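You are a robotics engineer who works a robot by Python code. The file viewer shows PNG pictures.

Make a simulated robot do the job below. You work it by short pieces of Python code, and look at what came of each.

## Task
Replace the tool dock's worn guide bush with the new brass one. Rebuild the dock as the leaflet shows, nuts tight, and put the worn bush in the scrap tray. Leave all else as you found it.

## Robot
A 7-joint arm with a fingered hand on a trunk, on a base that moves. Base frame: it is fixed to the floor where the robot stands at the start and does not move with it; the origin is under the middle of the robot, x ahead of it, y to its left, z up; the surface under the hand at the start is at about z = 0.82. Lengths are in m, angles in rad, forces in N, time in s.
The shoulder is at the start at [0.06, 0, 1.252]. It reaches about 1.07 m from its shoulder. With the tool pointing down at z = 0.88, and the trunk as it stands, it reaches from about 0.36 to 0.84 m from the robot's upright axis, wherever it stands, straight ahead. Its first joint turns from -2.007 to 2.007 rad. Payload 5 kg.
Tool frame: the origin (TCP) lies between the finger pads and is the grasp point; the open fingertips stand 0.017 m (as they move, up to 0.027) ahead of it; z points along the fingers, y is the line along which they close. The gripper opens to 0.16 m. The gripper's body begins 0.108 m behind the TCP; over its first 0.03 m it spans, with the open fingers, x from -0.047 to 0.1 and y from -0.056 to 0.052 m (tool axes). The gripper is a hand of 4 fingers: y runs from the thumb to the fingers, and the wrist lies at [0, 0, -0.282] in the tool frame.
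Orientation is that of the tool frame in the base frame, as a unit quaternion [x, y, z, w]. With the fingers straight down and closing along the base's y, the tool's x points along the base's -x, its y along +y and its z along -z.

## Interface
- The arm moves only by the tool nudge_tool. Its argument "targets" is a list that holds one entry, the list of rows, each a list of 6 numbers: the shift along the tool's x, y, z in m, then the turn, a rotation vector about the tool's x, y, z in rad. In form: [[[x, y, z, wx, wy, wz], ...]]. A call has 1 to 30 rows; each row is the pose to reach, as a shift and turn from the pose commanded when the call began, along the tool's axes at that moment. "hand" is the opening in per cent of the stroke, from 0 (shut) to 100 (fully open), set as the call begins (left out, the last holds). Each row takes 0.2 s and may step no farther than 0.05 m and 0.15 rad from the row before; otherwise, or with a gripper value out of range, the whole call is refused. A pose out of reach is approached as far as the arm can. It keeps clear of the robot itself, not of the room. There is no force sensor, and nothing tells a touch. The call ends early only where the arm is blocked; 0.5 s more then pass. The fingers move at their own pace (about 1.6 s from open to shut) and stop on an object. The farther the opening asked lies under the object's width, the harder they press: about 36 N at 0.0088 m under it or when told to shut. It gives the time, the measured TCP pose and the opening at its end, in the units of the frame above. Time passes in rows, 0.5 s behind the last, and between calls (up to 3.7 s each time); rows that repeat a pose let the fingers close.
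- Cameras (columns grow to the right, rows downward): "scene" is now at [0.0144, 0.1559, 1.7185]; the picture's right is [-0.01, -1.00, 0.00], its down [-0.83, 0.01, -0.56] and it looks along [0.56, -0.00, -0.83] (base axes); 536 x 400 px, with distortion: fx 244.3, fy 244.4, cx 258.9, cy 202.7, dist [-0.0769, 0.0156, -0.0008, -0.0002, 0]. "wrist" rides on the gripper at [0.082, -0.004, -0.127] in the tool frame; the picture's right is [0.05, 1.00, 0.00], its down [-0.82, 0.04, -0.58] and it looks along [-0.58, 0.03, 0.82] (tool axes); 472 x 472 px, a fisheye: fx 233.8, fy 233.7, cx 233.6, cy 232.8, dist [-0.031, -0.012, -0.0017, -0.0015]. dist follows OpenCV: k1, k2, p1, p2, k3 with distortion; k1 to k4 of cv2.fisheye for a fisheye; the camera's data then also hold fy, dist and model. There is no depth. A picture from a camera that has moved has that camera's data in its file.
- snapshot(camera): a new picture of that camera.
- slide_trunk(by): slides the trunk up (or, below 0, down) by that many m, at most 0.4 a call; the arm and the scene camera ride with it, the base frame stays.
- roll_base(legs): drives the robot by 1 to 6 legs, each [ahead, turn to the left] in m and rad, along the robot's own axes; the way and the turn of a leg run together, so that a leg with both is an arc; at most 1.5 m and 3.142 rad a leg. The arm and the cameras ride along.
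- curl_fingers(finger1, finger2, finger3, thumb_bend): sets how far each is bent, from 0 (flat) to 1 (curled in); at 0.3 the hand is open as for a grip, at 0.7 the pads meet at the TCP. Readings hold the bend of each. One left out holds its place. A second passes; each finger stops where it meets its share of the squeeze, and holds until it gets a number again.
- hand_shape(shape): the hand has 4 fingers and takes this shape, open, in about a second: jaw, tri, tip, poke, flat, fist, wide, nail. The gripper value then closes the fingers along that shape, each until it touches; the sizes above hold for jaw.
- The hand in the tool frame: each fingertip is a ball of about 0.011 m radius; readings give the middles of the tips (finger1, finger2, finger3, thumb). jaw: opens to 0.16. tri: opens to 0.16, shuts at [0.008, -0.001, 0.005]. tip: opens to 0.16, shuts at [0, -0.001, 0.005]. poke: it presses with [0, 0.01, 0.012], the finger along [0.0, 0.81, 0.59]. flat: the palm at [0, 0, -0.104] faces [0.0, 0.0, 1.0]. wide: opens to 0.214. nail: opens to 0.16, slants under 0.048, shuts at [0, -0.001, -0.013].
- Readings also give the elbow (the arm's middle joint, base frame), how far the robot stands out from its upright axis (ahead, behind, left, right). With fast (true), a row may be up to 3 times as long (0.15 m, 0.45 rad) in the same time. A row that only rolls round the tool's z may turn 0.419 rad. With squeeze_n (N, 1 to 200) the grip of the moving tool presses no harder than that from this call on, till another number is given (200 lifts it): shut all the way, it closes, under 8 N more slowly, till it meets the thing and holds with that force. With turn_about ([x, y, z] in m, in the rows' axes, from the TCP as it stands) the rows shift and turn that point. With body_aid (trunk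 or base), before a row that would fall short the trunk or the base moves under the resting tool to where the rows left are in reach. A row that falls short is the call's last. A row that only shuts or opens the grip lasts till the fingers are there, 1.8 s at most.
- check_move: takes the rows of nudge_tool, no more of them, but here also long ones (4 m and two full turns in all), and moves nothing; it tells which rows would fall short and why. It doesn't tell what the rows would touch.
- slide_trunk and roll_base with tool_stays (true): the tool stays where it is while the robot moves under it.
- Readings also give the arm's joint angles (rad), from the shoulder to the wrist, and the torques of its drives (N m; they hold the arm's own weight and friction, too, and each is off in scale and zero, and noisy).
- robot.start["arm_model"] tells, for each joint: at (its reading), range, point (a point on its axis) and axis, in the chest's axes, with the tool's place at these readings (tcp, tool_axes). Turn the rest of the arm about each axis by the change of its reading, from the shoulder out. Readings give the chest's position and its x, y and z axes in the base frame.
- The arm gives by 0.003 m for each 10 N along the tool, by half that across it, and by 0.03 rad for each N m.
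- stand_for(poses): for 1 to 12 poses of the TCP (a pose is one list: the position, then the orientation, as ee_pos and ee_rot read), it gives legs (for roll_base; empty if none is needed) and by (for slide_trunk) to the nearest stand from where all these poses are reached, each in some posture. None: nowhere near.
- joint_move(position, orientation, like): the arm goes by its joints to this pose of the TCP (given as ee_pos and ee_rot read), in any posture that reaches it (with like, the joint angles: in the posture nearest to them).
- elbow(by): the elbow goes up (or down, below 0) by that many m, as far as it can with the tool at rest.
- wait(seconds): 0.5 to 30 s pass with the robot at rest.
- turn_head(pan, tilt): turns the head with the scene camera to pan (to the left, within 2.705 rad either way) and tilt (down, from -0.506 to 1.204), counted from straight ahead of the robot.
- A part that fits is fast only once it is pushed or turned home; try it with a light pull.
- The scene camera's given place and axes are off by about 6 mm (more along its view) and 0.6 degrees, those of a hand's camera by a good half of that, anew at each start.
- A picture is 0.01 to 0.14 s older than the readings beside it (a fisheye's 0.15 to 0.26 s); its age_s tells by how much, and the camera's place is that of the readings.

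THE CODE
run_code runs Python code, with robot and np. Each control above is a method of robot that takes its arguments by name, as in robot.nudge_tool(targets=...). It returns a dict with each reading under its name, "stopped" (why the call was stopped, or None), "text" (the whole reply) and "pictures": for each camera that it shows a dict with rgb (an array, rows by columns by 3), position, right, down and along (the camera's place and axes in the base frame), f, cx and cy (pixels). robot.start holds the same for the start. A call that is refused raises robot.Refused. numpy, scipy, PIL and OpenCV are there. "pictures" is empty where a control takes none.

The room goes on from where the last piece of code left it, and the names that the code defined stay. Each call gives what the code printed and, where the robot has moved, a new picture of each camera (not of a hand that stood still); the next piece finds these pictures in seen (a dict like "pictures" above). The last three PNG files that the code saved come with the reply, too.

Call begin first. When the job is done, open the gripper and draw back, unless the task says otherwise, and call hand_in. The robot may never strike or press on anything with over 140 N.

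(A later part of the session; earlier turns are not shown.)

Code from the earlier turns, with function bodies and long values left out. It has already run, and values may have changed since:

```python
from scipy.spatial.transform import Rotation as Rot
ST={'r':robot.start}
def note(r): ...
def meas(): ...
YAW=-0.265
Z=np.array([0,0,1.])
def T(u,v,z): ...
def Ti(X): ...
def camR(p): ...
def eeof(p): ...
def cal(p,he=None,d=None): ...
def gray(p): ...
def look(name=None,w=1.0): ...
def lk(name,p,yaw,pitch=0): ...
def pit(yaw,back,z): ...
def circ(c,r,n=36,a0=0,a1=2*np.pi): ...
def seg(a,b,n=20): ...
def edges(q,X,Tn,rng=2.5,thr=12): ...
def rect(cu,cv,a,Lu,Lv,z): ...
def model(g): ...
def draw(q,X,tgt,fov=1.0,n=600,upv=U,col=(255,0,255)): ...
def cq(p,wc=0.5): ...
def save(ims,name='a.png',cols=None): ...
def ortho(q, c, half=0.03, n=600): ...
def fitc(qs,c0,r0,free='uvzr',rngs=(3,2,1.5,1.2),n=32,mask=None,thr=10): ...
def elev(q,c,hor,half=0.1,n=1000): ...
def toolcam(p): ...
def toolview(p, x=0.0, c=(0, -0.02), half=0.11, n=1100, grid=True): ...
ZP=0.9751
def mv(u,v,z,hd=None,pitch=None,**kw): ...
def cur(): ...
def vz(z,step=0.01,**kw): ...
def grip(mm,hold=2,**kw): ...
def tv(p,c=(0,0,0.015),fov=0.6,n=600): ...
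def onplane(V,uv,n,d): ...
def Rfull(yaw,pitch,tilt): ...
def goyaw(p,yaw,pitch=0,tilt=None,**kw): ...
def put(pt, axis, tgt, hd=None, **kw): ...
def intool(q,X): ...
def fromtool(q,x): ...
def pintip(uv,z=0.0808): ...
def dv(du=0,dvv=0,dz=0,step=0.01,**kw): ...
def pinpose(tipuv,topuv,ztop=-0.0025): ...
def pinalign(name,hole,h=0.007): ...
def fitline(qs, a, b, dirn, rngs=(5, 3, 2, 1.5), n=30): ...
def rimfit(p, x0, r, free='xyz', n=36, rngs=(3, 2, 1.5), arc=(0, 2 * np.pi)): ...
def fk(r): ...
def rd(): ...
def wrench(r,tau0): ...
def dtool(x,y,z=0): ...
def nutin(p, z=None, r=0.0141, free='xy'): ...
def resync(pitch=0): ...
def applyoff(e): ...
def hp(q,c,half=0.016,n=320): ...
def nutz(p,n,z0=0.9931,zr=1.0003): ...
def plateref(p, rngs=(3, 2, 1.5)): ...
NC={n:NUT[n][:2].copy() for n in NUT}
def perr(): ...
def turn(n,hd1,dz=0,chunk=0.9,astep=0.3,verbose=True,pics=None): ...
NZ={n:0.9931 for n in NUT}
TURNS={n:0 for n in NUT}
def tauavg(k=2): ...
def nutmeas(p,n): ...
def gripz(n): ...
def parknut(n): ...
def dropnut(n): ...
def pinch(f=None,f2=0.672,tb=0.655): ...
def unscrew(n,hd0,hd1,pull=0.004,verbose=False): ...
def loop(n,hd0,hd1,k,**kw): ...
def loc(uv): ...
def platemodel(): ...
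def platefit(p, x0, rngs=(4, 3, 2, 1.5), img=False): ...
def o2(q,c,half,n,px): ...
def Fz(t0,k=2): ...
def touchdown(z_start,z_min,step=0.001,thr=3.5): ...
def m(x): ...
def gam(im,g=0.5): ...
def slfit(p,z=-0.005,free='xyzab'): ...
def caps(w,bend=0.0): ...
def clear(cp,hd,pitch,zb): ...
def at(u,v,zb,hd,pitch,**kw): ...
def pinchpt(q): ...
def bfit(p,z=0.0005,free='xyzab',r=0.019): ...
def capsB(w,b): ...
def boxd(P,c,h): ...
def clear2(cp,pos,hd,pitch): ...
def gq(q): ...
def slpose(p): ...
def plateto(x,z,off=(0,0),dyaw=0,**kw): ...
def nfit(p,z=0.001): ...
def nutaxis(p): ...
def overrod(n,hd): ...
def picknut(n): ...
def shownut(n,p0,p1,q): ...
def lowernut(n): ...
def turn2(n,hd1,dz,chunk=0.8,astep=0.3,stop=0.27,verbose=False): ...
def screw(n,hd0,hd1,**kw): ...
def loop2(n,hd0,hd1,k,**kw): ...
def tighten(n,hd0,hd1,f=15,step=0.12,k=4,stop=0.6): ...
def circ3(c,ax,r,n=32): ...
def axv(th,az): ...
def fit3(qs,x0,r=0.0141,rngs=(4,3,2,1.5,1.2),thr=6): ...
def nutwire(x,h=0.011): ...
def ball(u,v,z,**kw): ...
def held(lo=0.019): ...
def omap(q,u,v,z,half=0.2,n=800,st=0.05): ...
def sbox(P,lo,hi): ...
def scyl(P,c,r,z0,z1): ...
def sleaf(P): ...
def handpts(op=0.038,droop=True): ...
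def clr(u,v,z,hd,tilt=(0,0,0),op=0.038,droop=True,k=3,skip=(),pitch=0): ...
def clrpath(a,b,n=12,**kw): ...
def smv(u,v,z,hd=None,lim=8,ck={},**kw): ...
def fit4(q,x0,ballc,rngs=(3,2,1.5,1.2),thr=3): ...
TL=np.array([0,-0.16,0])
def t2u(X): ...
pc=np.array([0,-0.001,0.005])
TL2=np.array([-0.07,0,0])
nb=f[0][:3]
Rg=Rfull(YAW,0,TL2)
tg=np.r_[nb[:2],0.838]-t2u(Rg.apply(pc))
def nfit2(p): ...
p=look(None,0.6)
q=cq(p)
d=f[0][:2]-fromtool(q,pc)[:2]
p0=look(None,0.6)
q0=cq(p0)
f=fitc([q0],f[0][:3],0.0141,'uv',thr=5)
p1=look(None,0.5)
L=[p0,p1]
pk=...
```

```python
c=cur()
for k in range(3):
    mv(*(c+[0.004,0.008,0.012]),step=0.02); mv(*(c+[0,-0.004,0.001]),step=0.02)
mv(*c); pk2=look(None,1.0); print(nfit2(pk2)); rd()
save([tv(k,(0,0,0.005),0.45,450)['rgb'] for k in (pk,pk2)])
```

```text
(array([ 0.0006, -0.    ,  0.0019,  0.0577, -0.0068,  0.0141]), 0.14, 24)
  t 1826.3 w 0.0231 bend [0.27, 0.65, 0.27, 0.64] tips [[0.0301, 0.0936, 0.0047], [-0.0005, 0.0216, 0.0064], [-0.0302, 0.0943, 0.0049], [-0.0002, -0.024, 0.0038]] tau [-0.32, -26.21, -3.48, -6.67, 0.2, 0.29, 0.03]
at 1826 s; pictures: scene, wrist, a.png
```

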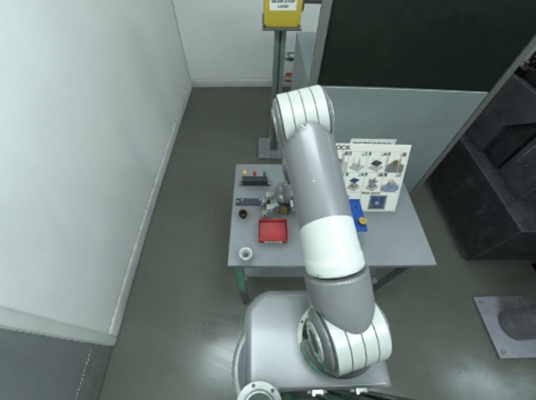

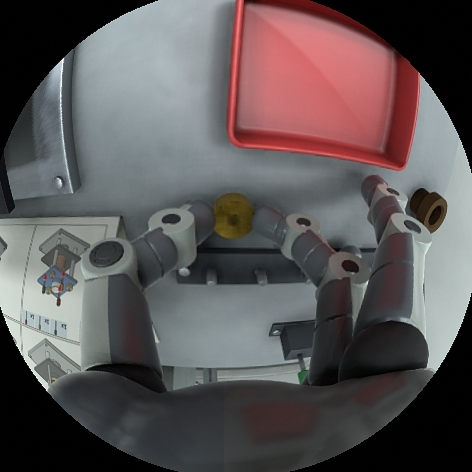

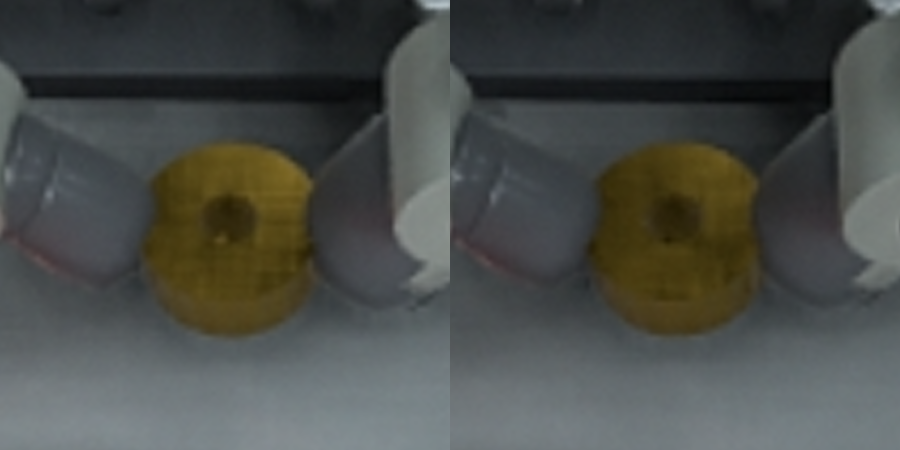

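```python
ck=dict(tilt=TL2,op=0.024)
smv(0.108,0.21,0.88,lim=4,ck=ck,step=0.005); held(); smv(0.10,0.21,1.04,ck=ck,step=0.01); held(); smv(*NC['B'],1.04,ck=ck,step=0.01); held()
p=look(None,0.7); f=nfit2(p); print(f)
save([tv(p,(0,0,0.02),0.7,600)['rgb']]); rd()
```

```text
clear [(5.4, 'table', 'th', 0.0), (9.0, 'tray', 'f1', 0.0), (11.3, 'pegs', 'f3', 0.0)]
gap 0.0232
  clear [(30.9, 'tray', 'f1', 0.0), (39.4, 'pegs', 'f3', 0.0), (41.0, 'leaflet', 'th', 0.0)]
gap 0.0225
  clear [(22.4, 'rodB', 'th', 0.88), (48.0, 'dock', 'th', 0.5), (49.7, 'boss', 'th', 0.96)]
gap 0.0225
(array([-0.0007,  0.0001,  0.0044,  0.092 , -0.0304,  0.0141]), 0.16, 29)
  t 1837.8 w 0.0219 bend [0.27, 0.65, 0.27, 0.64] tips [[0.0301, 0.0936, 0.0047], [0.0005, 0.0212, 0.0066], [-0.0302, 0.0943, 0.0049], [0.0002, -0.0237, 0.0041]] tau [-0.32, -20.98, -3.8, -9.16, 0.16, 0.33, 0.14]
at 1838 s; pictures: scene, wrist, a.png
```

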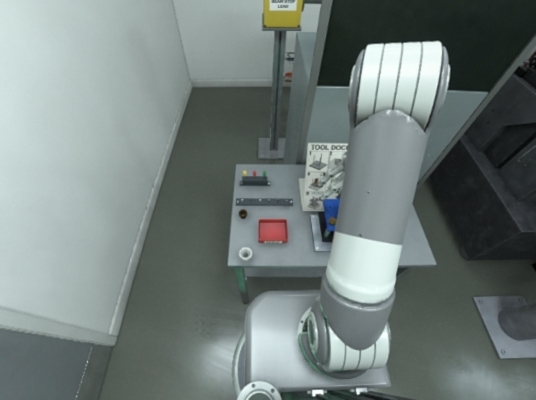

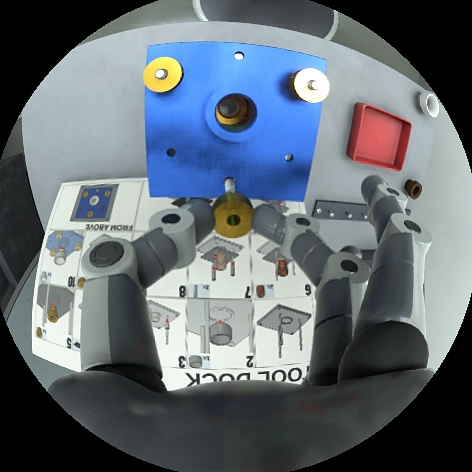

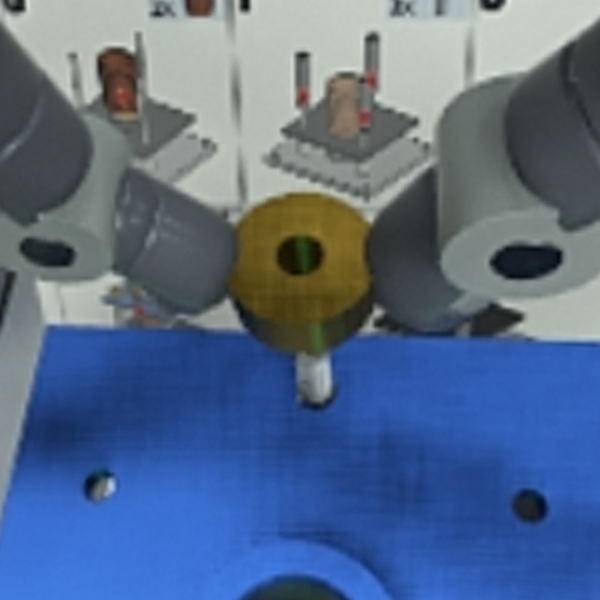

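```python
top=np.array([0.0008,-0.0002,0.0017]); a=Rot.from_rotvec([0.065,-0.005,0]).apply([0,0,1.])
put(top+a*0.018,a,np.r_[NC['B'],1.012],step=0.006); p=look(None,0.7); q=cq(p); print(nfit2(p))
f=fitc([q],np.r_[NC['B'],ZP],0.0051,'uv',rngs=(2,1.5),mask=lambda q,X:((X-T(*NC['B'],ZP))@q['Rt'].apply([1,0,0]))>-0.002)
print('hole',f,'foot',fromtool(q,top+a*0.018),'axis',q['Rt'].apply(a))
for n in ('FL','FR'): print(n,NC[n],fitc([q],np.r_[NC[n],0.9931],0.0141,'uv'))
print('boss',fitc([q],(-0.004,0,0.9913),0.0151,'uv'))
for k,h in (('yel',(-0.0524,0.001)),('red',(0.0325,0.0493)),('grn',(0.0304,-0.0505))): print(k,h,fitc([q],np.r_[h,ZP],0.0035,'uv'))
save([draw(q,np.vstack([circ(T(*NC['B'],1.001),0.003,12)[0],circ(T(*NC['B'],ZP),0.004,12)[0],circ(T(*NC['B'],0.985),0.004,12)[0]]),T(*NC['B'],1.0),0.4,700,upv=Z)])
```

```text
(array([-0.0007,  0.0001,  0.0044,  0.0925, -0.0301,  0.0141]), 0.16, 31)
hole (array([ 0.0592, -0.0016,  0.9751,  0.0051]), 0.21, 13) foot [ 0.0581 -0.0014  1.0124] axis [-0.0007  0.0032 -1.    ]
FL [-0.0341  0.0541] (array([-0.0348,  0.0547,  0.9931,  0.0141]), 0.18, 32)
FR [-0.036 -0.054] (array([-0.0366, -0.0537,  0.9931,  0.0141]), 0.07, 32)
boss (array([-0.0057, -0.0001,  0.9913,  0.0151]), 0.34, 32)
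yel (-0.0524, 0.001) (array([-0.0538,  0.0007,  0.9751,  0.0035]), 0.23, 32)
red (0.0325, 0.0493) (array([0.0316, 0.0495, 0.9751, 0.0035]), 0.15, 32)
grn (0.0304, -0.0505) (array([ 0.0296, -0.0511,  0.9751,  0.0035]), 0.24, 32)
at 1839 s; pictures: scene, wrist, a.png
```

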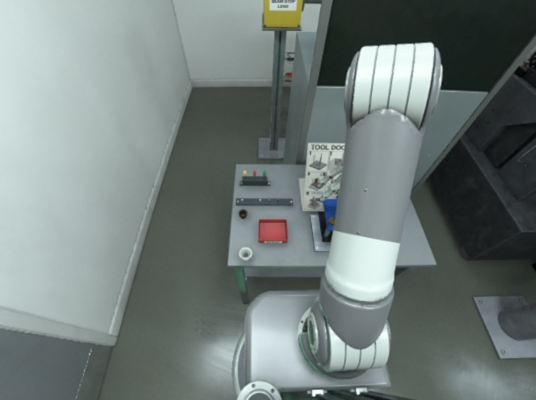

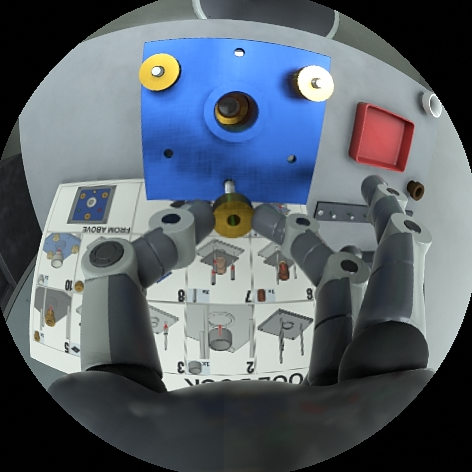

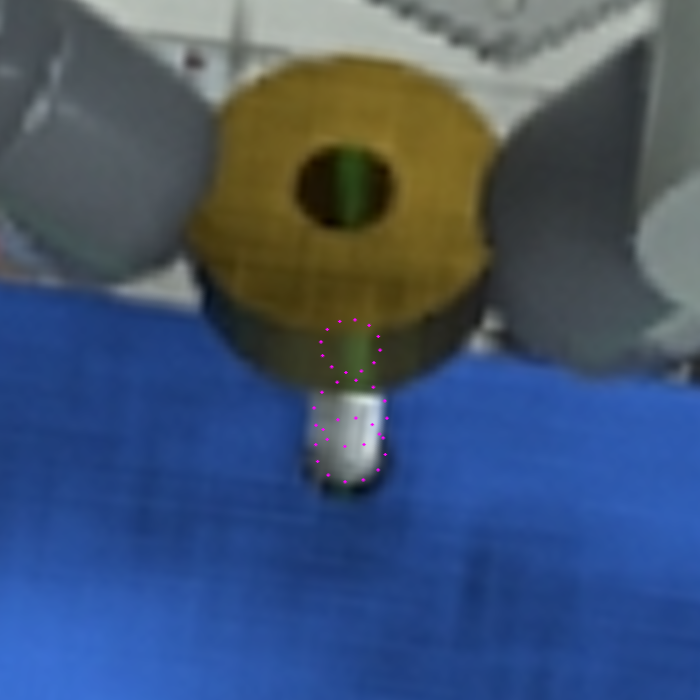

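```python
dv(-0.0006,0.0002); z,ps,t0=lowernut('B'); print(cur()); save([tv(k,(0,0,0.01),0.5,500)['rgb'] for k in ps]); rd()
```

```text
1.0 [0.5 0.4 0.6] [-0.9  0.  -1.4]
0.998 [ 1.2  0.1 -0. ] [-1.3  0.5 -0.5]
0.995 [ 0.5  0.1 -1.9] [-0.1 -0.3  0.1]
0.99 [ 0.3 -0.2 -0.9] [-1.1 -0.6  1.1]
0.985 [ 0.6 -0.1 -0.2] [-0.5  0.7 -0.2]
0.982 [ 1.1  0.2 -0.6] [-0.3  0.9  1.2]
0.981 [ 1.2 -2.1 -0.2] [-0.7  0.6  0.9]
0.98 [ 0.4 -2.3  0.5] [-0.8  0.7  0. ]
0.979 [ 0.5 -2.5  1.9] [-0.8  0.7 -0.7]
0.978 [ 0.3 -2.8  3.7] [-0.5  0.6 -1.4]
(array([-0.0001,  0.    ,  0.0026,  0.0712, -0.0261,  0.0141]), 0.07, 31)
[ 0.0582 -0.0014  0.9977]
  t 1856.9 w 0.0229 bend [0.27, 0.65, 0.27, 0.64] tips [[0.0301, 0.0936, 0.0047], [-0.0005, 0.0205, 0.0055], [-0.0302, 0.0943, 0.0049], [-0.0006, -0.0236, 0.0028]] tau [1.21, -20.68, -5.48, -7.92, -0.23, -0.31, 0.08]
at 1857 s; pictures: scene, wrist, a.png
```

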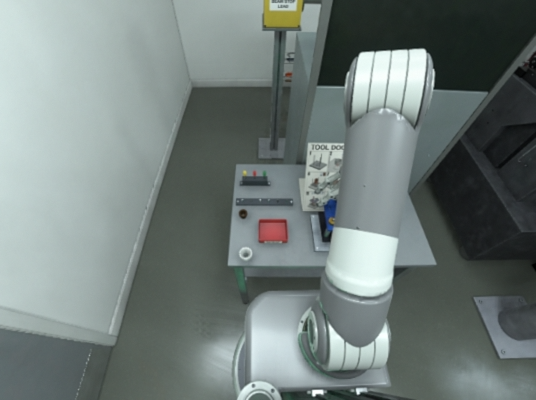

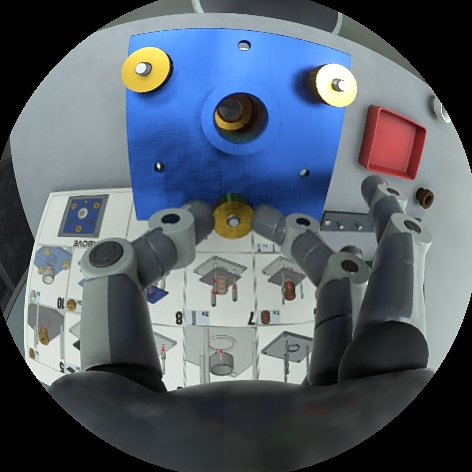

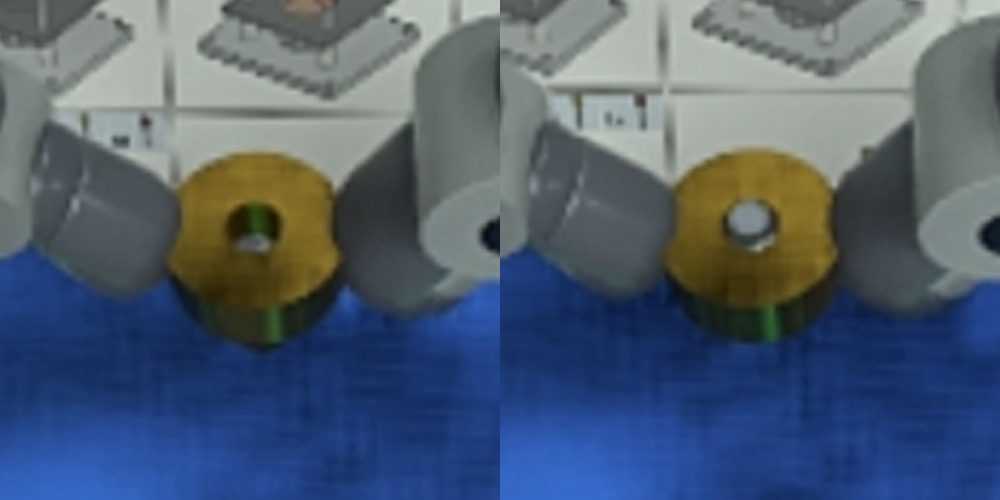

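```python
dv(dz=0.002); grip(37,3,squeeze_n=15); NZ['B']=0.9985; TURNS['B']=0; rd()
print(clrpath((*NC['B'],1.0145,0),(*NC['B'],1.0145,-5.35),n=100,droop=False,skip=('rodB',)))
for hd in np.arange(-2.3,-5.4,-0.15): print(round(hd,2),clr(*NC['B'],0.9945,hd,droop=False,op=0.037,skip=('rodB','dock')))
p=look(None,0.5); print(nutmeas(p,'B'),nutz(p,'B',0.9985))
```

```text
t 1859.1 w 0.0358 bend [0.03, 0.61, 0.02, 0.61] tips [[0.0298, 0.1223, -0.0118], [0.0007, 0.0289, 0.0077], [-0.03, 0.1244, -0.0145], [-0.0001, -0.0314, 0.0048]] tau [0.21, -21.92, -4.39, -9.05, 0.15, 0.26, 0.05]
[(8.5, 'boss', 'f2', 0.88), (21.7, 'dock', 'f2', 0.0), (23.5, 'nutFL', 'f3', 0.94)]
-2.3 [(7.5, 'boss', 'th'), (29.8, 'leaflet', 'f1'), (38.1, 'nutFL', 'th')]
-2.45 [(12.5, 'boss', 'th'), (39.0, 'leaflet', 'f1'), (40.9, 'nutFL', 'th')]
-2.6 [(17.7, 'boss', 'th'), (45.1, 'nutFL', 'th'), (50.2, 'leaflet', 'f1')]
-2.75 [(22.7, 'boss', 'th'), (50.3, 'nutFL', 'th'), (63.3, 'leaflet', 'f1')]
-2.9 [(27.4, 'boss', 'th'), (56.1, 'nutFL', 'th'), (77.5, 'nutFR', 'f2')]
-3.05 [(31.8, 'boss', 'th'), (62.1, 'nutFL', 'th'), (71.1, 'nutFR', 'f2')]
-3.2 [(33.5, 'boss', 'f2'), (58.4, 'nutFR', 'f3'), (68.5, 'nutFL', 'th')]
-3.35 [(29.4, 'boss', 'f2'), (45.0, 'nutFR', 'f3'), (74.8, 'nutFL', 'th')]
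-3.5 [(25.3, 'boss', 'f2'), (32.7, 'nutFR', 'f3'), (80.6, 'nutFL', 'th')]
-3.65 [(20.4, 'boss', 'f2'), (21.5, 'nutFR', 'f3'), (85.7, 'nutFL', 'th')]
-3.8 [(12.1, 'nutFR', 'f3'), (15.1, 'boss', 'f2'), (83.1, 'nutFL', 'f2')]
-3.95 [(6.9, 'nutFR', 'f3'), (9.7, 'boss', 'f2'), (77.7, 'nutFL', 'f2')]
-4.1 [(4.2, 'boss', 'f2'), (10.5, 'nutFR', 'f3'), (71.3, 'nutFL', 'f2')]
-4.25 [(-0.5, 'boss', 'f2'), (13.4, 'nutFR', 'f1'), (58.6, 'nutFL', 'f3')]
-4.4 [(-4.0, 'boss', 'f2'), (7.6, 'nutFR', 'f1'), (45.2, 'nutFL', 'f3')]
-4.55 [(-6.3, 'boss', 'f2'), (9.1, 'nutFR', 'f1'), (32.9, 'nutFL', 'f3')]
-4.7 [(-7.2, 'boss', 'f2'), (17.5, 'nutFR', 'f1'), (21.6, 'nutFL', 'f3')]
-4.85 [(-7.0, 'boss', 'f2'), (12.2, 'nutFL', 'f3'), (28.1, 'nutFR', 'f1')]
-5.0 [(-5.4, 'boss', 'f2'), (6.9, 'nutFL', 'f3'), (40.0, 'nutFR', 'f1')]
-5.15 [(-2.4, 'boss', 'f2'), (10.4, 'nutFL', 'f3'), (53.0, 'nutFR', 'f1')]
-5.3 [(1.6, 'boss', 'f2'), (13.5, 'nutFL', 'f1'), (66.1, 'nutFR', 'f1')]
(np.float64(0.9983753799356698), np.float64(0.0008045141408755101), 0.14) (np.float64(0.9985083722752928), array([0.0001, 0.0005]), (0.18, 31))
at 1860 s; pictures: scene, wrist
```

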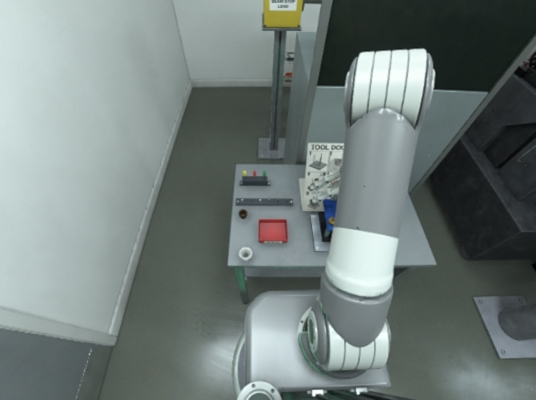

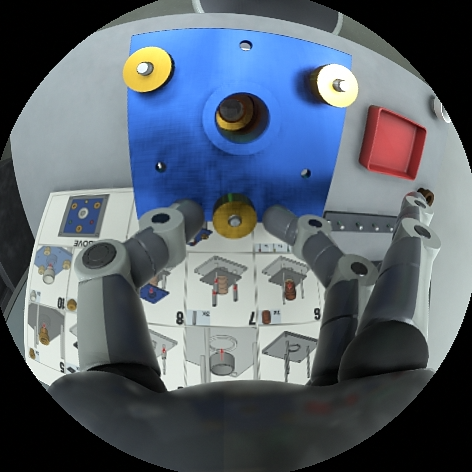

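```python
st=loop2('B',-2.3,-5.35,4)
```

```text
B turns 0.49 before: z 0.9995 byrod 0.9988 lat -0.0008 model now 0.9979 w 0.0224 t7 [-0.01, 0.0, 0.0, 0.05] elbow [0.5505, 0.3457, 1.2944] j7 1.918
B turns 0.97 before: z 0.9985 byrod 0.9985 lat -0.0006 model now 0.9973 w 0.0222 t7 [0.03, 0.07, 0.13, 0.03] elbow [0.5499, 0.3438, 1.3134] j7 1.936
B turns 1.46 before: z 0.9977 byrod 0.9968 lat -0.0006 model now 0.9967 w 0.0225 t7 [0.03, -0.03, 0.01, 0.03] elbow [0.5514, 0.3451, 1.3156] j7 1.955
B turns 1.94 before: z 0.9980 byrod 0.9972 lat -0.0005 model now 0.9961 w 0.0217 t7 [0.03, -0.01, -0.08, -0.01] elbow [0.5496, 0.3442, 1.3207] j7 1.969
at 1903 s; pictures: scene, wrist, b.png
```

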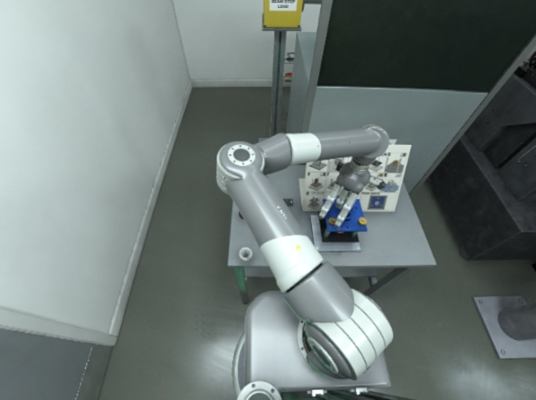

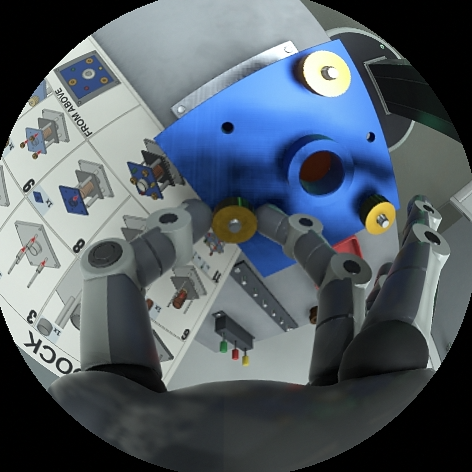

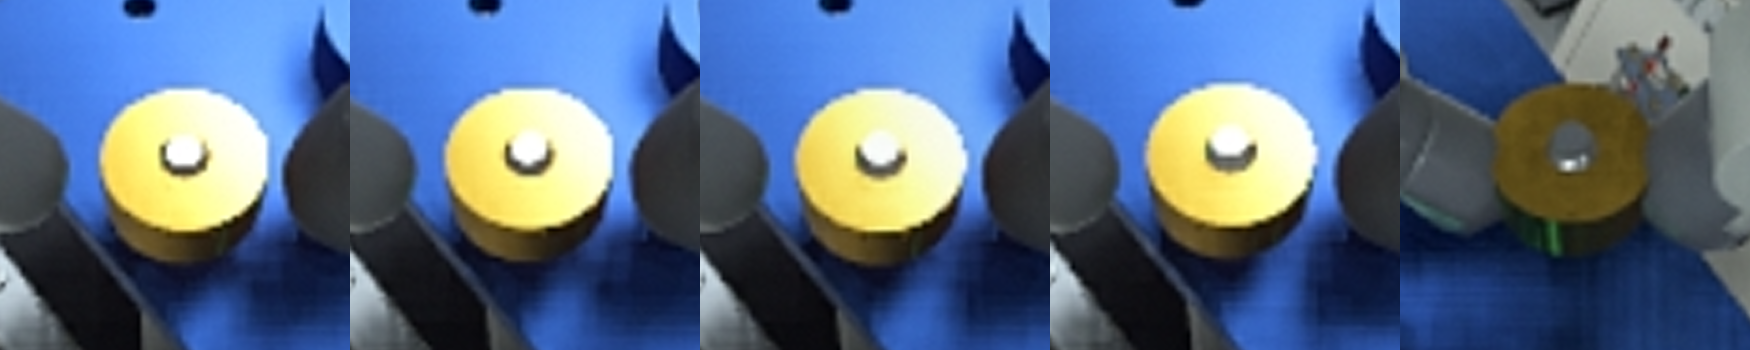

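```python
rd(); grip(37,2); rd(); st=loop2('B',-2.3,-5.35,5)
```

```text
t 1903.0 w 0.0313 bend [0.01, 0.62, 0.0, 0.62] tips [[0.0296, 0.1262, -0.0155], [-0.0008, 0.027, 0.0064], [-0.0308, 0.1262, -0.0161], [-0.001, -0.0289, 0.0036]] tau [-1.0, -20.73, -15.07, -1.3, -0.11, 0.19, -0.01]
  t 1903.7 w 0.0354 bend [0.01, 0.61, 0.01, 0.61] tips [[0.0302, 0.1245, -0.0151], [-0.0003, 0.0291, 0.0076], [-0.0299, 0.1251, -0.0147], [0.0001, -0.0311, 0.0041]] tau [-0.63, -20.87, -14.38, -2.37, -0.06, 0.2, 0.02]
B turns 2.43 before: z 0.9965 byrod 0.9963 lat -0.0006 model now 0.9955 w 0.0187 t7 [0.07, 0.09, 0.02, -0.02] elbow [0.5511, 0.3411, 1.3321] j7 1.99
B turns 2.91 before: z 0.9964 byrod 0.9964 lat -0.0004 model now 0.9949 w 0.0181 t7 [-0.03, -0.01, 0.13, 0.01] elbow [0.5484, 0.3399, 1.3396] j7 1.99
B turns 3.40 before: z 0.9945 byrod 0.9962 lat -0.0009 model now 0.9943 w 0.0188 t7 [0.05, 0.07, 0.13, 0.07] elbow [0.5451, 0.3402, 1.3416] j7 2.011
B turns 3.88 before: z 0.9950 byrod 0.9957 lat -0.0002 model now 0.9936 w 0.0175 t7 [-0.1, 0.13, 0.07, 0.1] elbow [0.5439, 0.3401, 1.3473] j7 2.019
B turns 4.37 before: z 0.9943 byrod 0.9957 lat -0.0009 model now 0.9931 w 0.0202 t7 [0.13, -0.03, 0.08, -0.05] elbow [0.5417, 0.3356, 1.3548] j7 2.042
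at 1961 s; pictures: scene, wrist, b.png
```

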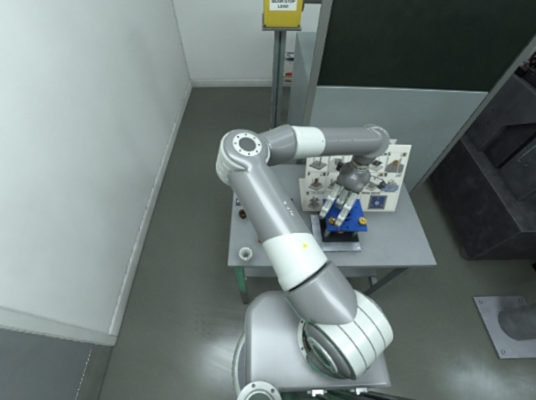

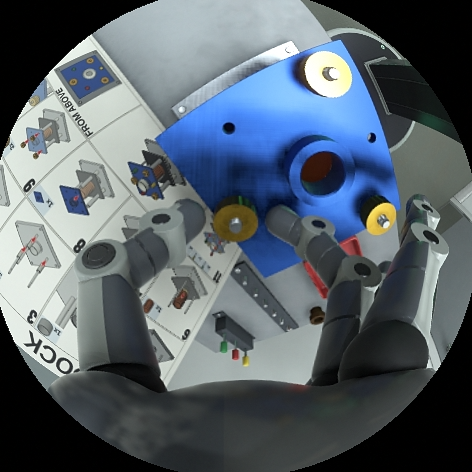

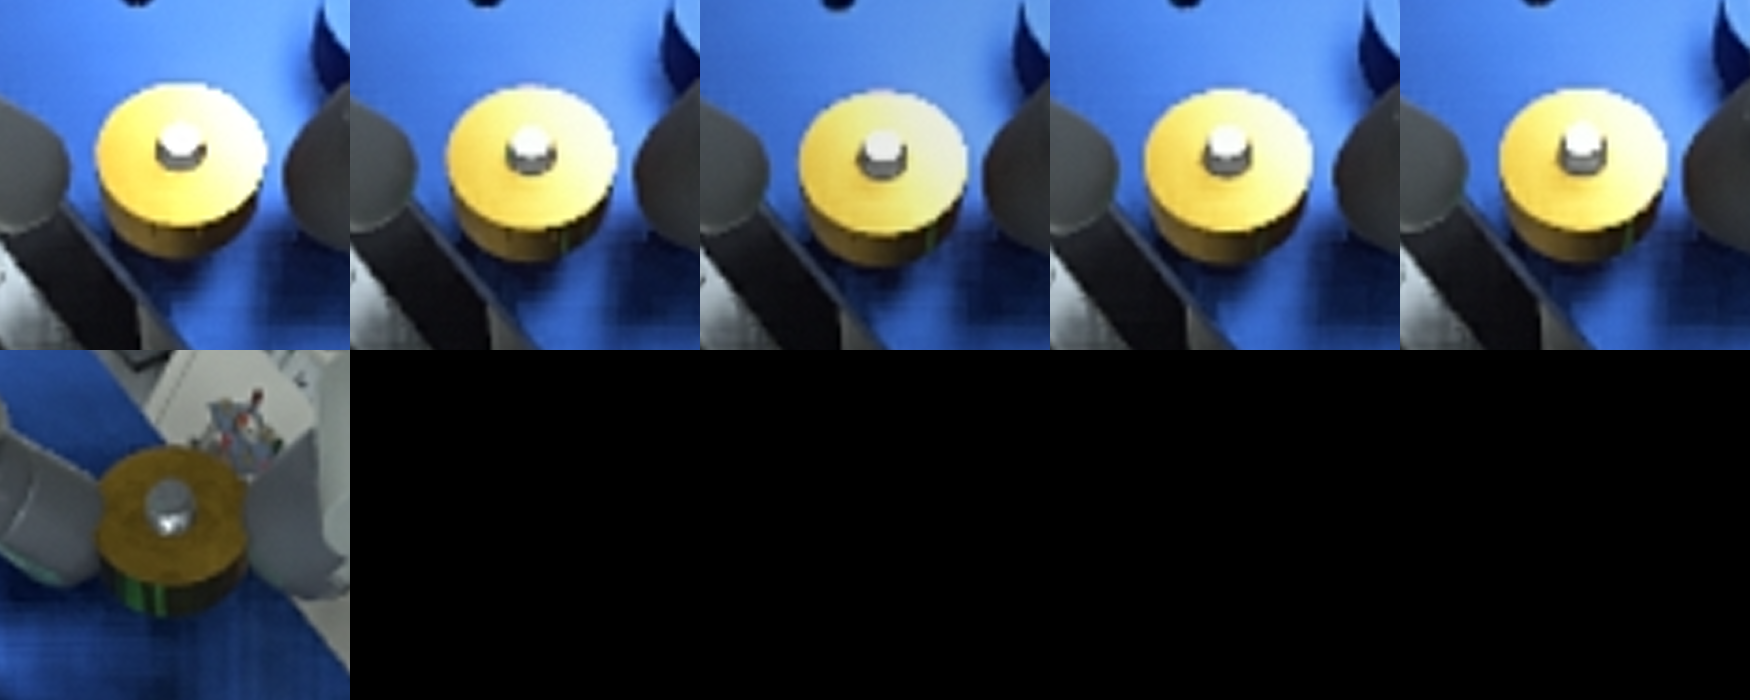

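```python
grip(37,2); p=look(None,0.5); print(nutmeas(p,'B'),nutz(p,'B',0.9935))
print(clrpath((*NC['B'],0.9942,-2.35),(*NC['B'],0.9942,-3.45),op=0.024,skip=('rodB',)))
tighten('B',-2.35,-3.45,f=26,step=0.12,k=5,stop=0.46)
```

```text
(np.float64(0.994569066378177), np.float64(0.0006772650546278903), 0.19) (np.float64(0.9942165604338818), array([-0.0001,  0.0003]), (0.14, 30))
[(1.4, 'dock', 'f2', 0.0), (10.5, 'boss', 'th', 0.0), (25.2, 'nutFR', 'f3', 1.0)]
before: byrod 0.9954 [-0.0011 -0.0007  0.0011]
 w 0.0133 t7 zero 0.03
   hd -2.47 t7 first -0.01 mean 0.07 F [-0.   0.9  2.7] err [0.1 1.5 1.4] yawerr 0.005 w 0.0133
   hd -2.59 t7 first -0.02 mean 0.04 F [-0.2 -0.   2. ] err [0.2 1.4 1.3] yawerr 0.005 w 0.0134
   hd -2.72 t7 first -0.02 mean 0.06 F [-1.  -0.6 -0.7] err [0.4 1.2 1.4] yawerr 0.004 w 0.0133
   hd -2.84 t7 first 0.12 mean 0.07 F [-0.6  1.4  3.4] err [0.4 1.1 1.2] yawerr 0.004 w 0.0134
   hd -2.96 t7 first 0.03 mean 0.07 F [0.4 2.7 3.7] err [0.5 1.2 1.3] yawerr 0.002 w 0.0136
   hd -3.08 t7 first 0.02 mean 0.04 F [-1.6  0.8 -0.5] err [0.3 0.1 0.7] yawerr 0.004 w 0.0131
   hd -3.21 t7 first 0.08 mean 0.05 F [-1.5  2.1 -0.7] err [0.4 0.4 0.3] yawerr 0.004 w 0.0131
   hd -3.33 t7 first 0.10 mean 0.08 F [-1.6  1.2 -1.4] err [0.4 0.2 0.5] yawerr 0.005 w 0.0133
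   hd -3.45 t7 first 0.01 mean 0.05 F [-2.   1.6 -0.4] err [0.4 0.2 0.6] yawerr 0.001 w 0.0133
after: byrod 0.9944
at 2001 s; pictures: scene, wrist, b.png
```

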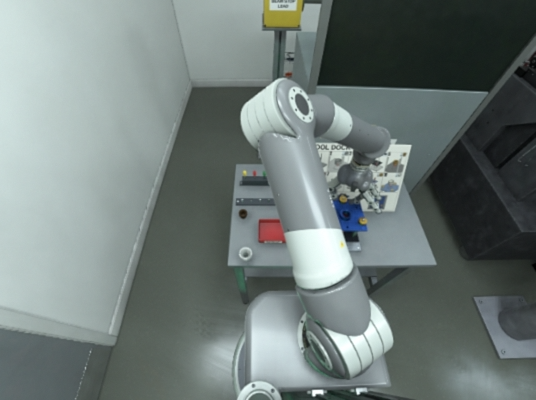

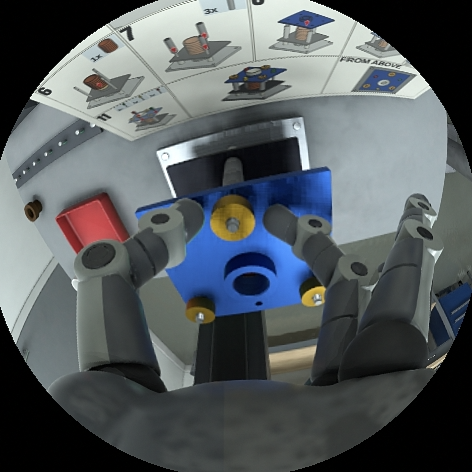

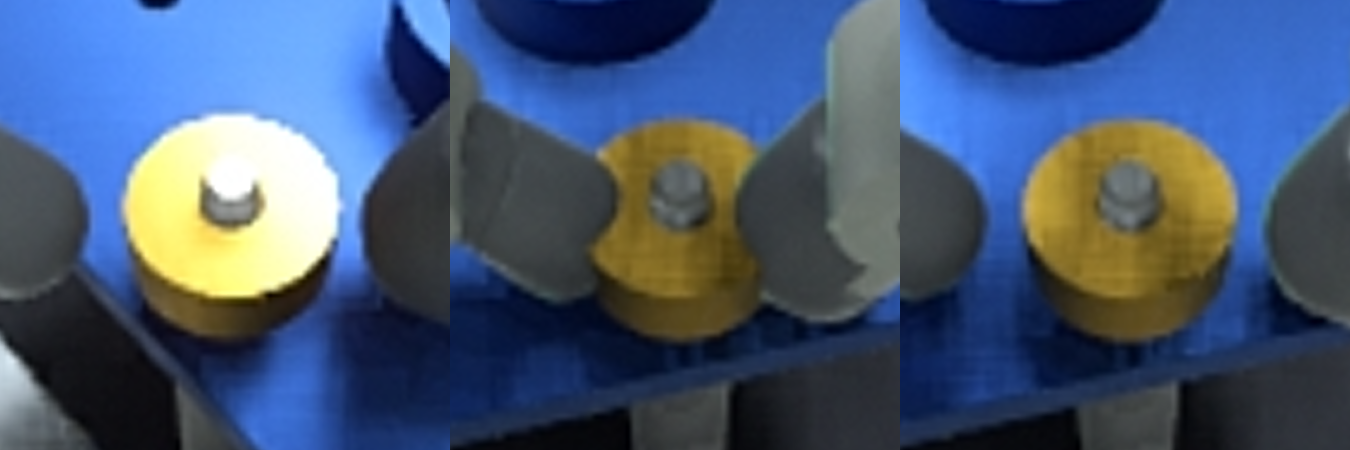

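```python
L=[]
for i in range(2):
    st,p0,p1=screw('B',-2.3,-5.35); rd(); grip(37,3); p2=look(None,0.5); print(st,nutz(p2,'B',0.9935)); L+=[p1,p2]
    if st: break
save([tv(k,(0,0,0.005),0.4,450)['rgb'] for k in L],'b.png')
```

```text
B turns 4.85 before: z 0.9945 byrod 0.9933 lat -0.0006 model now 0.9931 w 0.0182 t7 [0.02, 0.03, -0.04, 0.15] elbow [0.5413, 0.3306, 1.3595] j7 2.047
  t 2011.3 w 0.1383 bend [0.0, 0.65, 0.0, 0.65] tips [[0.0296, 0.1254, -0.015], [-0.0004, 0.0204, 0.0067], [-0.03, 0.1258, -0.0157], [-0.0002, -0.0245, 0.0047]] tau [0.07, -18.68, -12.62, -2.96, 0.17, -0.04, 0.15]
False (np.float64(0.9934708242018), array([0.0001, 0.0005]), (0.12, 32))
B turns 5.34 before: z 0.9932 byrod 0.9942 lat -0.0001 model now 0.9931 w 0.0195 t7 [0.02, 0.09, 0.05, 0.09] elbow [0.541, 0.3339, 1.3664] j7 2.059
  t 2023.8 w 0.1384 bend [0.0, 0.65, 0.0, 0.65] tips [[0.0301, 0.1254, -0.0163], [0.0004, 0.0199, 0.0062], [-0.0295, 0.1261, -0.0157], [0.0002, -0.0236, 0.0036]] tau [-1.67, -20.1, -14.5, -3.15, 0.22, 0.19, 0.09]
False (np.float64(0.9934166809803391), array([-0.0004,  0.0003]), (0.14, 30))
at 2025 s; pictures: scene, wrist, b.png
```

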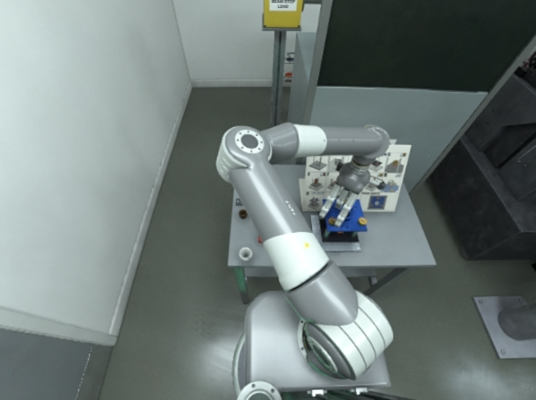

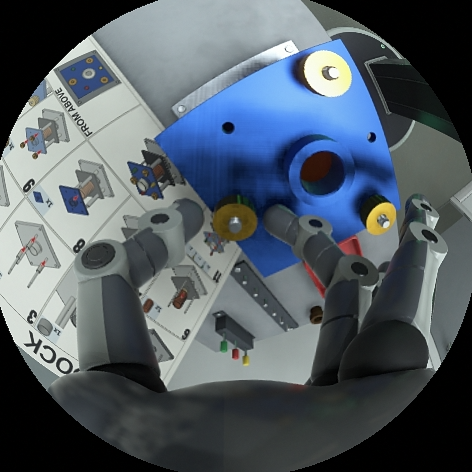

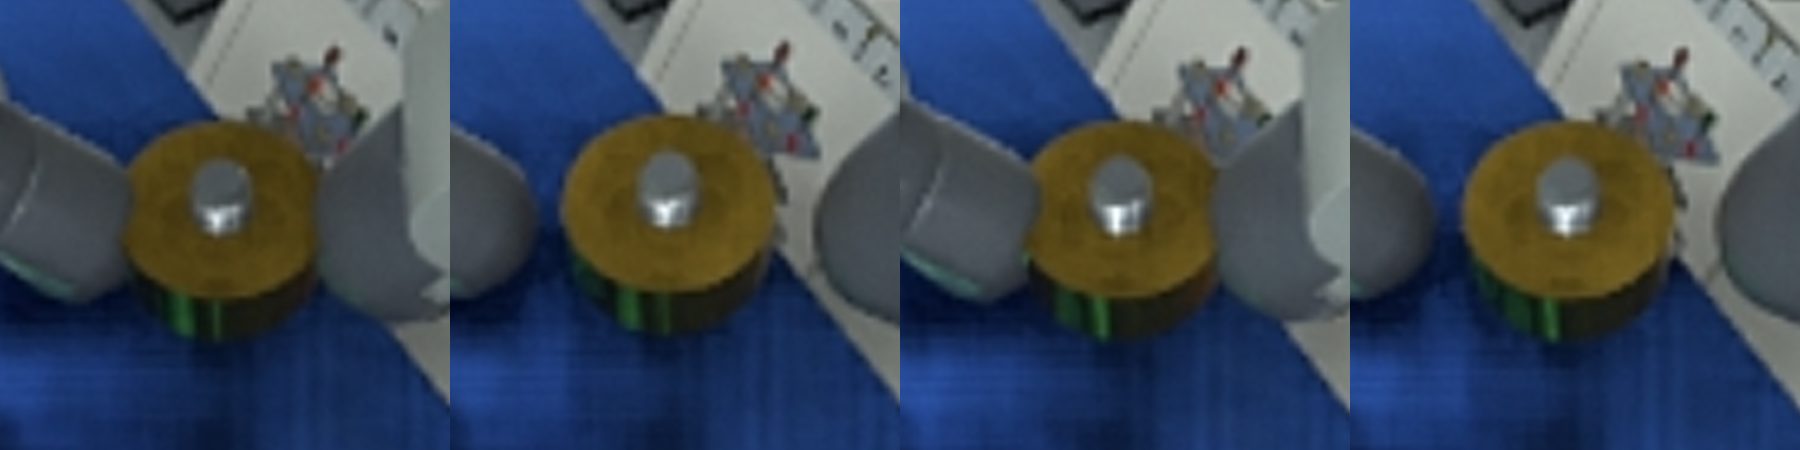

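```python
tighten('B',-2.35,-3.45,f=26,step=0.12,k=4,stop=0.46)
```

```text
before: byrod 0.9946 [-0.0004 -0.0012  0.0011]
 w 0.0179 t7 zero 0.04
   hd -2.47 t7 first 0.23 mean 0.15 F [ 5.8 -0.5 -3. ] err [-4.5  2.   1.4] yawerr 0.003 w 0.0174
after: byrod 0.9945
at 2039 s; pictures: scene, wrist, b.png
```

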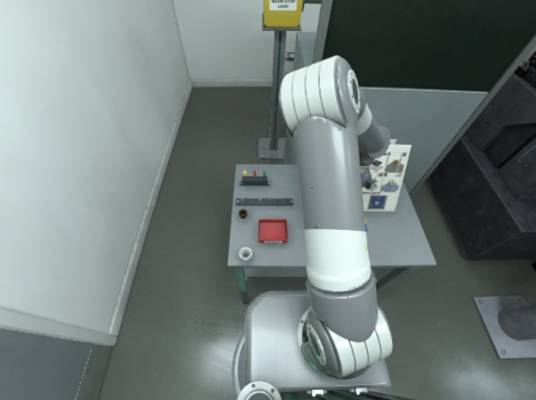

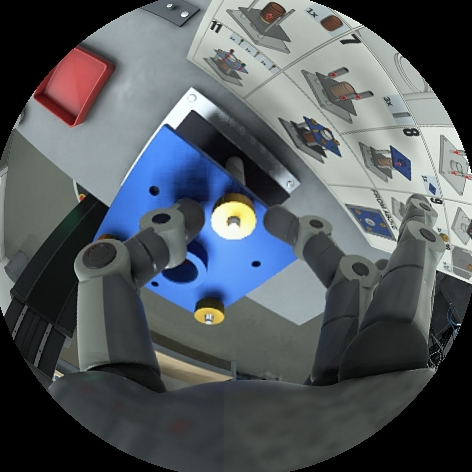

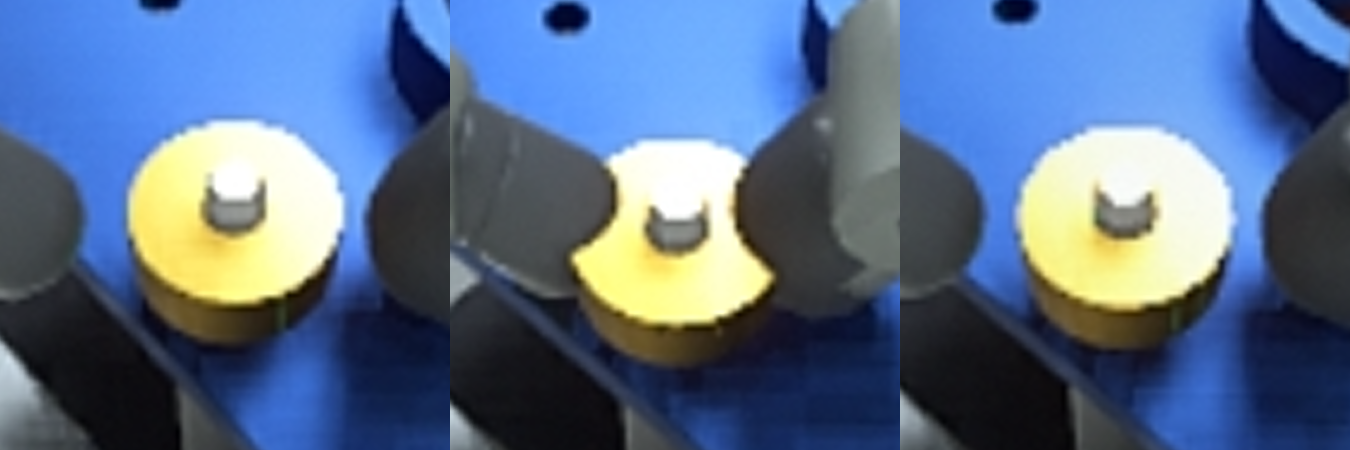

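```python
vz(0.9942); out=[]
for hd in np.arange(-2.35,-3.6,-0.15):
    mv(*NC['B'],0.9942,hd,astep=0.1,hold=1); grip(0,1,squeeze_n=9); r=ST['r']; f2,th=r['fingertips'][1],r['fingertips'][3]
    print('%.2f'%hd,'w',r['width'],'f2',f2,'th',th,'err',perr(),'t7',r['joint torques'][6]); grip(37,4)
rd()
```

```text
-2.35 w 0.0172 f2 [-0.0003, 0.0182, 0.006] th [-0.0009, -0.021, 0.0038] err [0.6 0.3 0.7] t7 0.11
-2.50 w 0.0182 f2 [0.0001, 0.0166, 0.0049] th [0.0006, -0.0214, 0.0045] err [-0.6  0.3  0.6] t7 0.01
-2.65 w 0.0154 f2 [0.0002, 0.0163, 0.0054] th [0.0002, -0.0208, 0.0046] err [-0.3  0.2  0.3] t7 0.01
-2.80 w 0.0209 f2 [-0.0006, 0.0201, 0.0053] th [0.0, -0.024, 0.0028] err [-0.7  0.1  0.2] t7 -0.02
-2.95 w 0.0211 f2 [0.0001, 0.0186, 0.0047] th [-0.0003, -0.0216, 0.0027] err [-0.3  0.3  0.7] t7 0.06
-3.10 w 0.0188 f2 [-0.0008, 0.0174, 0.0061] th [-0.0002, -0.0213, 0.0036] err [-0.3 -0.1  0.5] t7 0.0
-3.25 w 0.0187 f2 [0.0002, 0.018, 0.0078] th [-0.0002, -0.025, 0.0036] err [-0.5  0.6 -0.1] t7 0.05
-3.40 w 0.0194 f2 [0.0004, 0.0168, 0.0052] th [-0.0004, -0.0212, 0.0027] err [0.1 0.4 0.7] t7 -0.01
-3.55 w 0.0179 f2 [0.0005, 0.0166, 0.0068] th [-0.0007, -0.0221, 0.0033] err [0.2 0.6 0.5] t7 -0.05
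  t 2078.7 w 0.0371 bend [0.01, 0.61, 0.02, 0.61] tips [[0.0305, 0.1251, -0.0143], [0.0006, 0.0292, 0.0055], [-0.0297, 0.1245, -0.0134], [-0.0002, -0.0307, 0.0045]] tau [-0.3, -19.68, -10.66, -6.19, -0.09, 0.05, 0.04]
at 2079 s; pictures: scene, wrist
```

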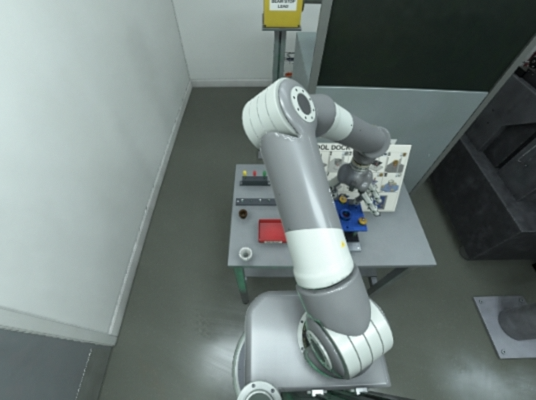

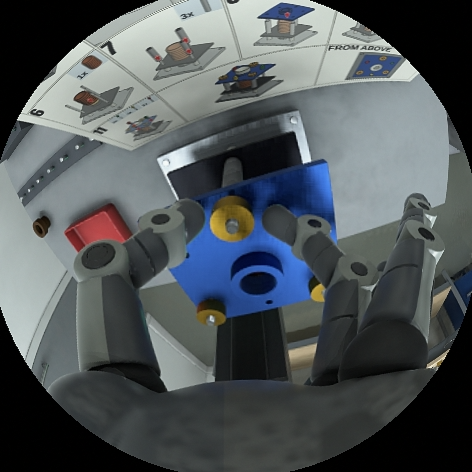

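```python
def tight2(n,hd0,hd1,f=26,step=0.12,k=3,stop=0.46):
    vz(1.01,0.01); mv(*NC[n],1.01,hd0,astep=0.4); vz(0.9942,0.008); t0=tauavg(3); print('t7 zero %.2f'%t0[6])
    for ff in (9,17,f):
        grip(0,1,squeeze_n=ff); e=perr(); print('  f',ff,'w',ST['r']['width'],'err',e)
        if np.hypot(e[0],e[1])>3: grip(37,3); return 'slid'
    res='end'
    for hd in np.linspace(hd0,hd1,int(round(abs(hd1-hd0)/step))+1)[1:]:
        mv(*NC[n],0.9942,hd,astep=0.06); ta=ST['r']['joint torques'][6]; t1=tauavg(k-1); r=dict(ST['r']); r['joint torques']=t1; e=perr(); t7=(t1[6]*(k-1)+ta)/k
        print('   hd %.2f t7 first %.2f mean %.2f'%(hd,ta,t7),'F',wrench(r,t0)[0],'err',e,'yawerr %.3f'%(meas()[1]*ST['R'].inv()).as_rotvec()[2],'w',r['width'])
        if np.hypot(e[0],e[1])>4: res='slid'; break
        if t7>stop: res='tight'; break
    pz=look(None,0); grip(37,3); p1=look(None,0.5); print(res,'after: byrod %.4f'%nutz(p1,n)[0])
    save([tv(x,(0,0,0.005),0.4,450)['rgb'] for x in (pz,p1)],'b.png'); return res
tight2('B',-2.55,-3.5)
```

```text
t7 zero 0.08
  f 9 w 0.019 err [0.3 0.5 0.6]
  f 17 w 0.0166 err [0.4 0.4 0.4]
  f 26 w 0.0166 err [0.5 0.4 0.6]
   hd -2.67 t7 first 0.17 mean 0.13 F [ 1.1  0.  -1. ] err [-0.7  0.9  0.5] yawerr 0.009 w 0.0167
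   hd -2.79 t7 first 0.12 mean 0.11 F [ 0.1 -0.2  1. ] err [-0.5  1.   0.5] yawerr -0.003 w 0.0166
   hd -2.91 t7 first 0.16 mean 0.07 F [-1.  -0.1 -3.1] err [-0.2  1.2  0.2] yawerr 0.002 w 0.0165
   hd -3.02 t7 first 0.16 mean 0.11 F [-1.4 -0.5 -1.5] err [-0.2  1.3  0.6] yawerr 0.006 w 0.0168
   hd -3.14 t7 first 0.23 mean 0.24 F [ 0.1  0.4 -1.3] err [-0.   1.2  0.5] yawerr 0.007 w 0.0168
   hd -3.26 t7 first 0.22 mean 0.21 F [-0.4  0.4 -3.6] err [0.1 1.4 0.5] yawerr 0.012 w 0.0168
   hd -3.38 t7 first 0.27 mean 0.25 F [-1.   1.2 -2.3] err [0.  1.4 0.6] yawerr 0.012 w 0.0168
   hd -3.50 t7 first 0.24 mean 0.28 F [-0.6  0.8 -2. ] err [-0.   1.5  0.6] yawerr 0.014 w 0.0168
end after: byrod 0.9930
at 2103 s; pictures: scene, wrist, b.png
```

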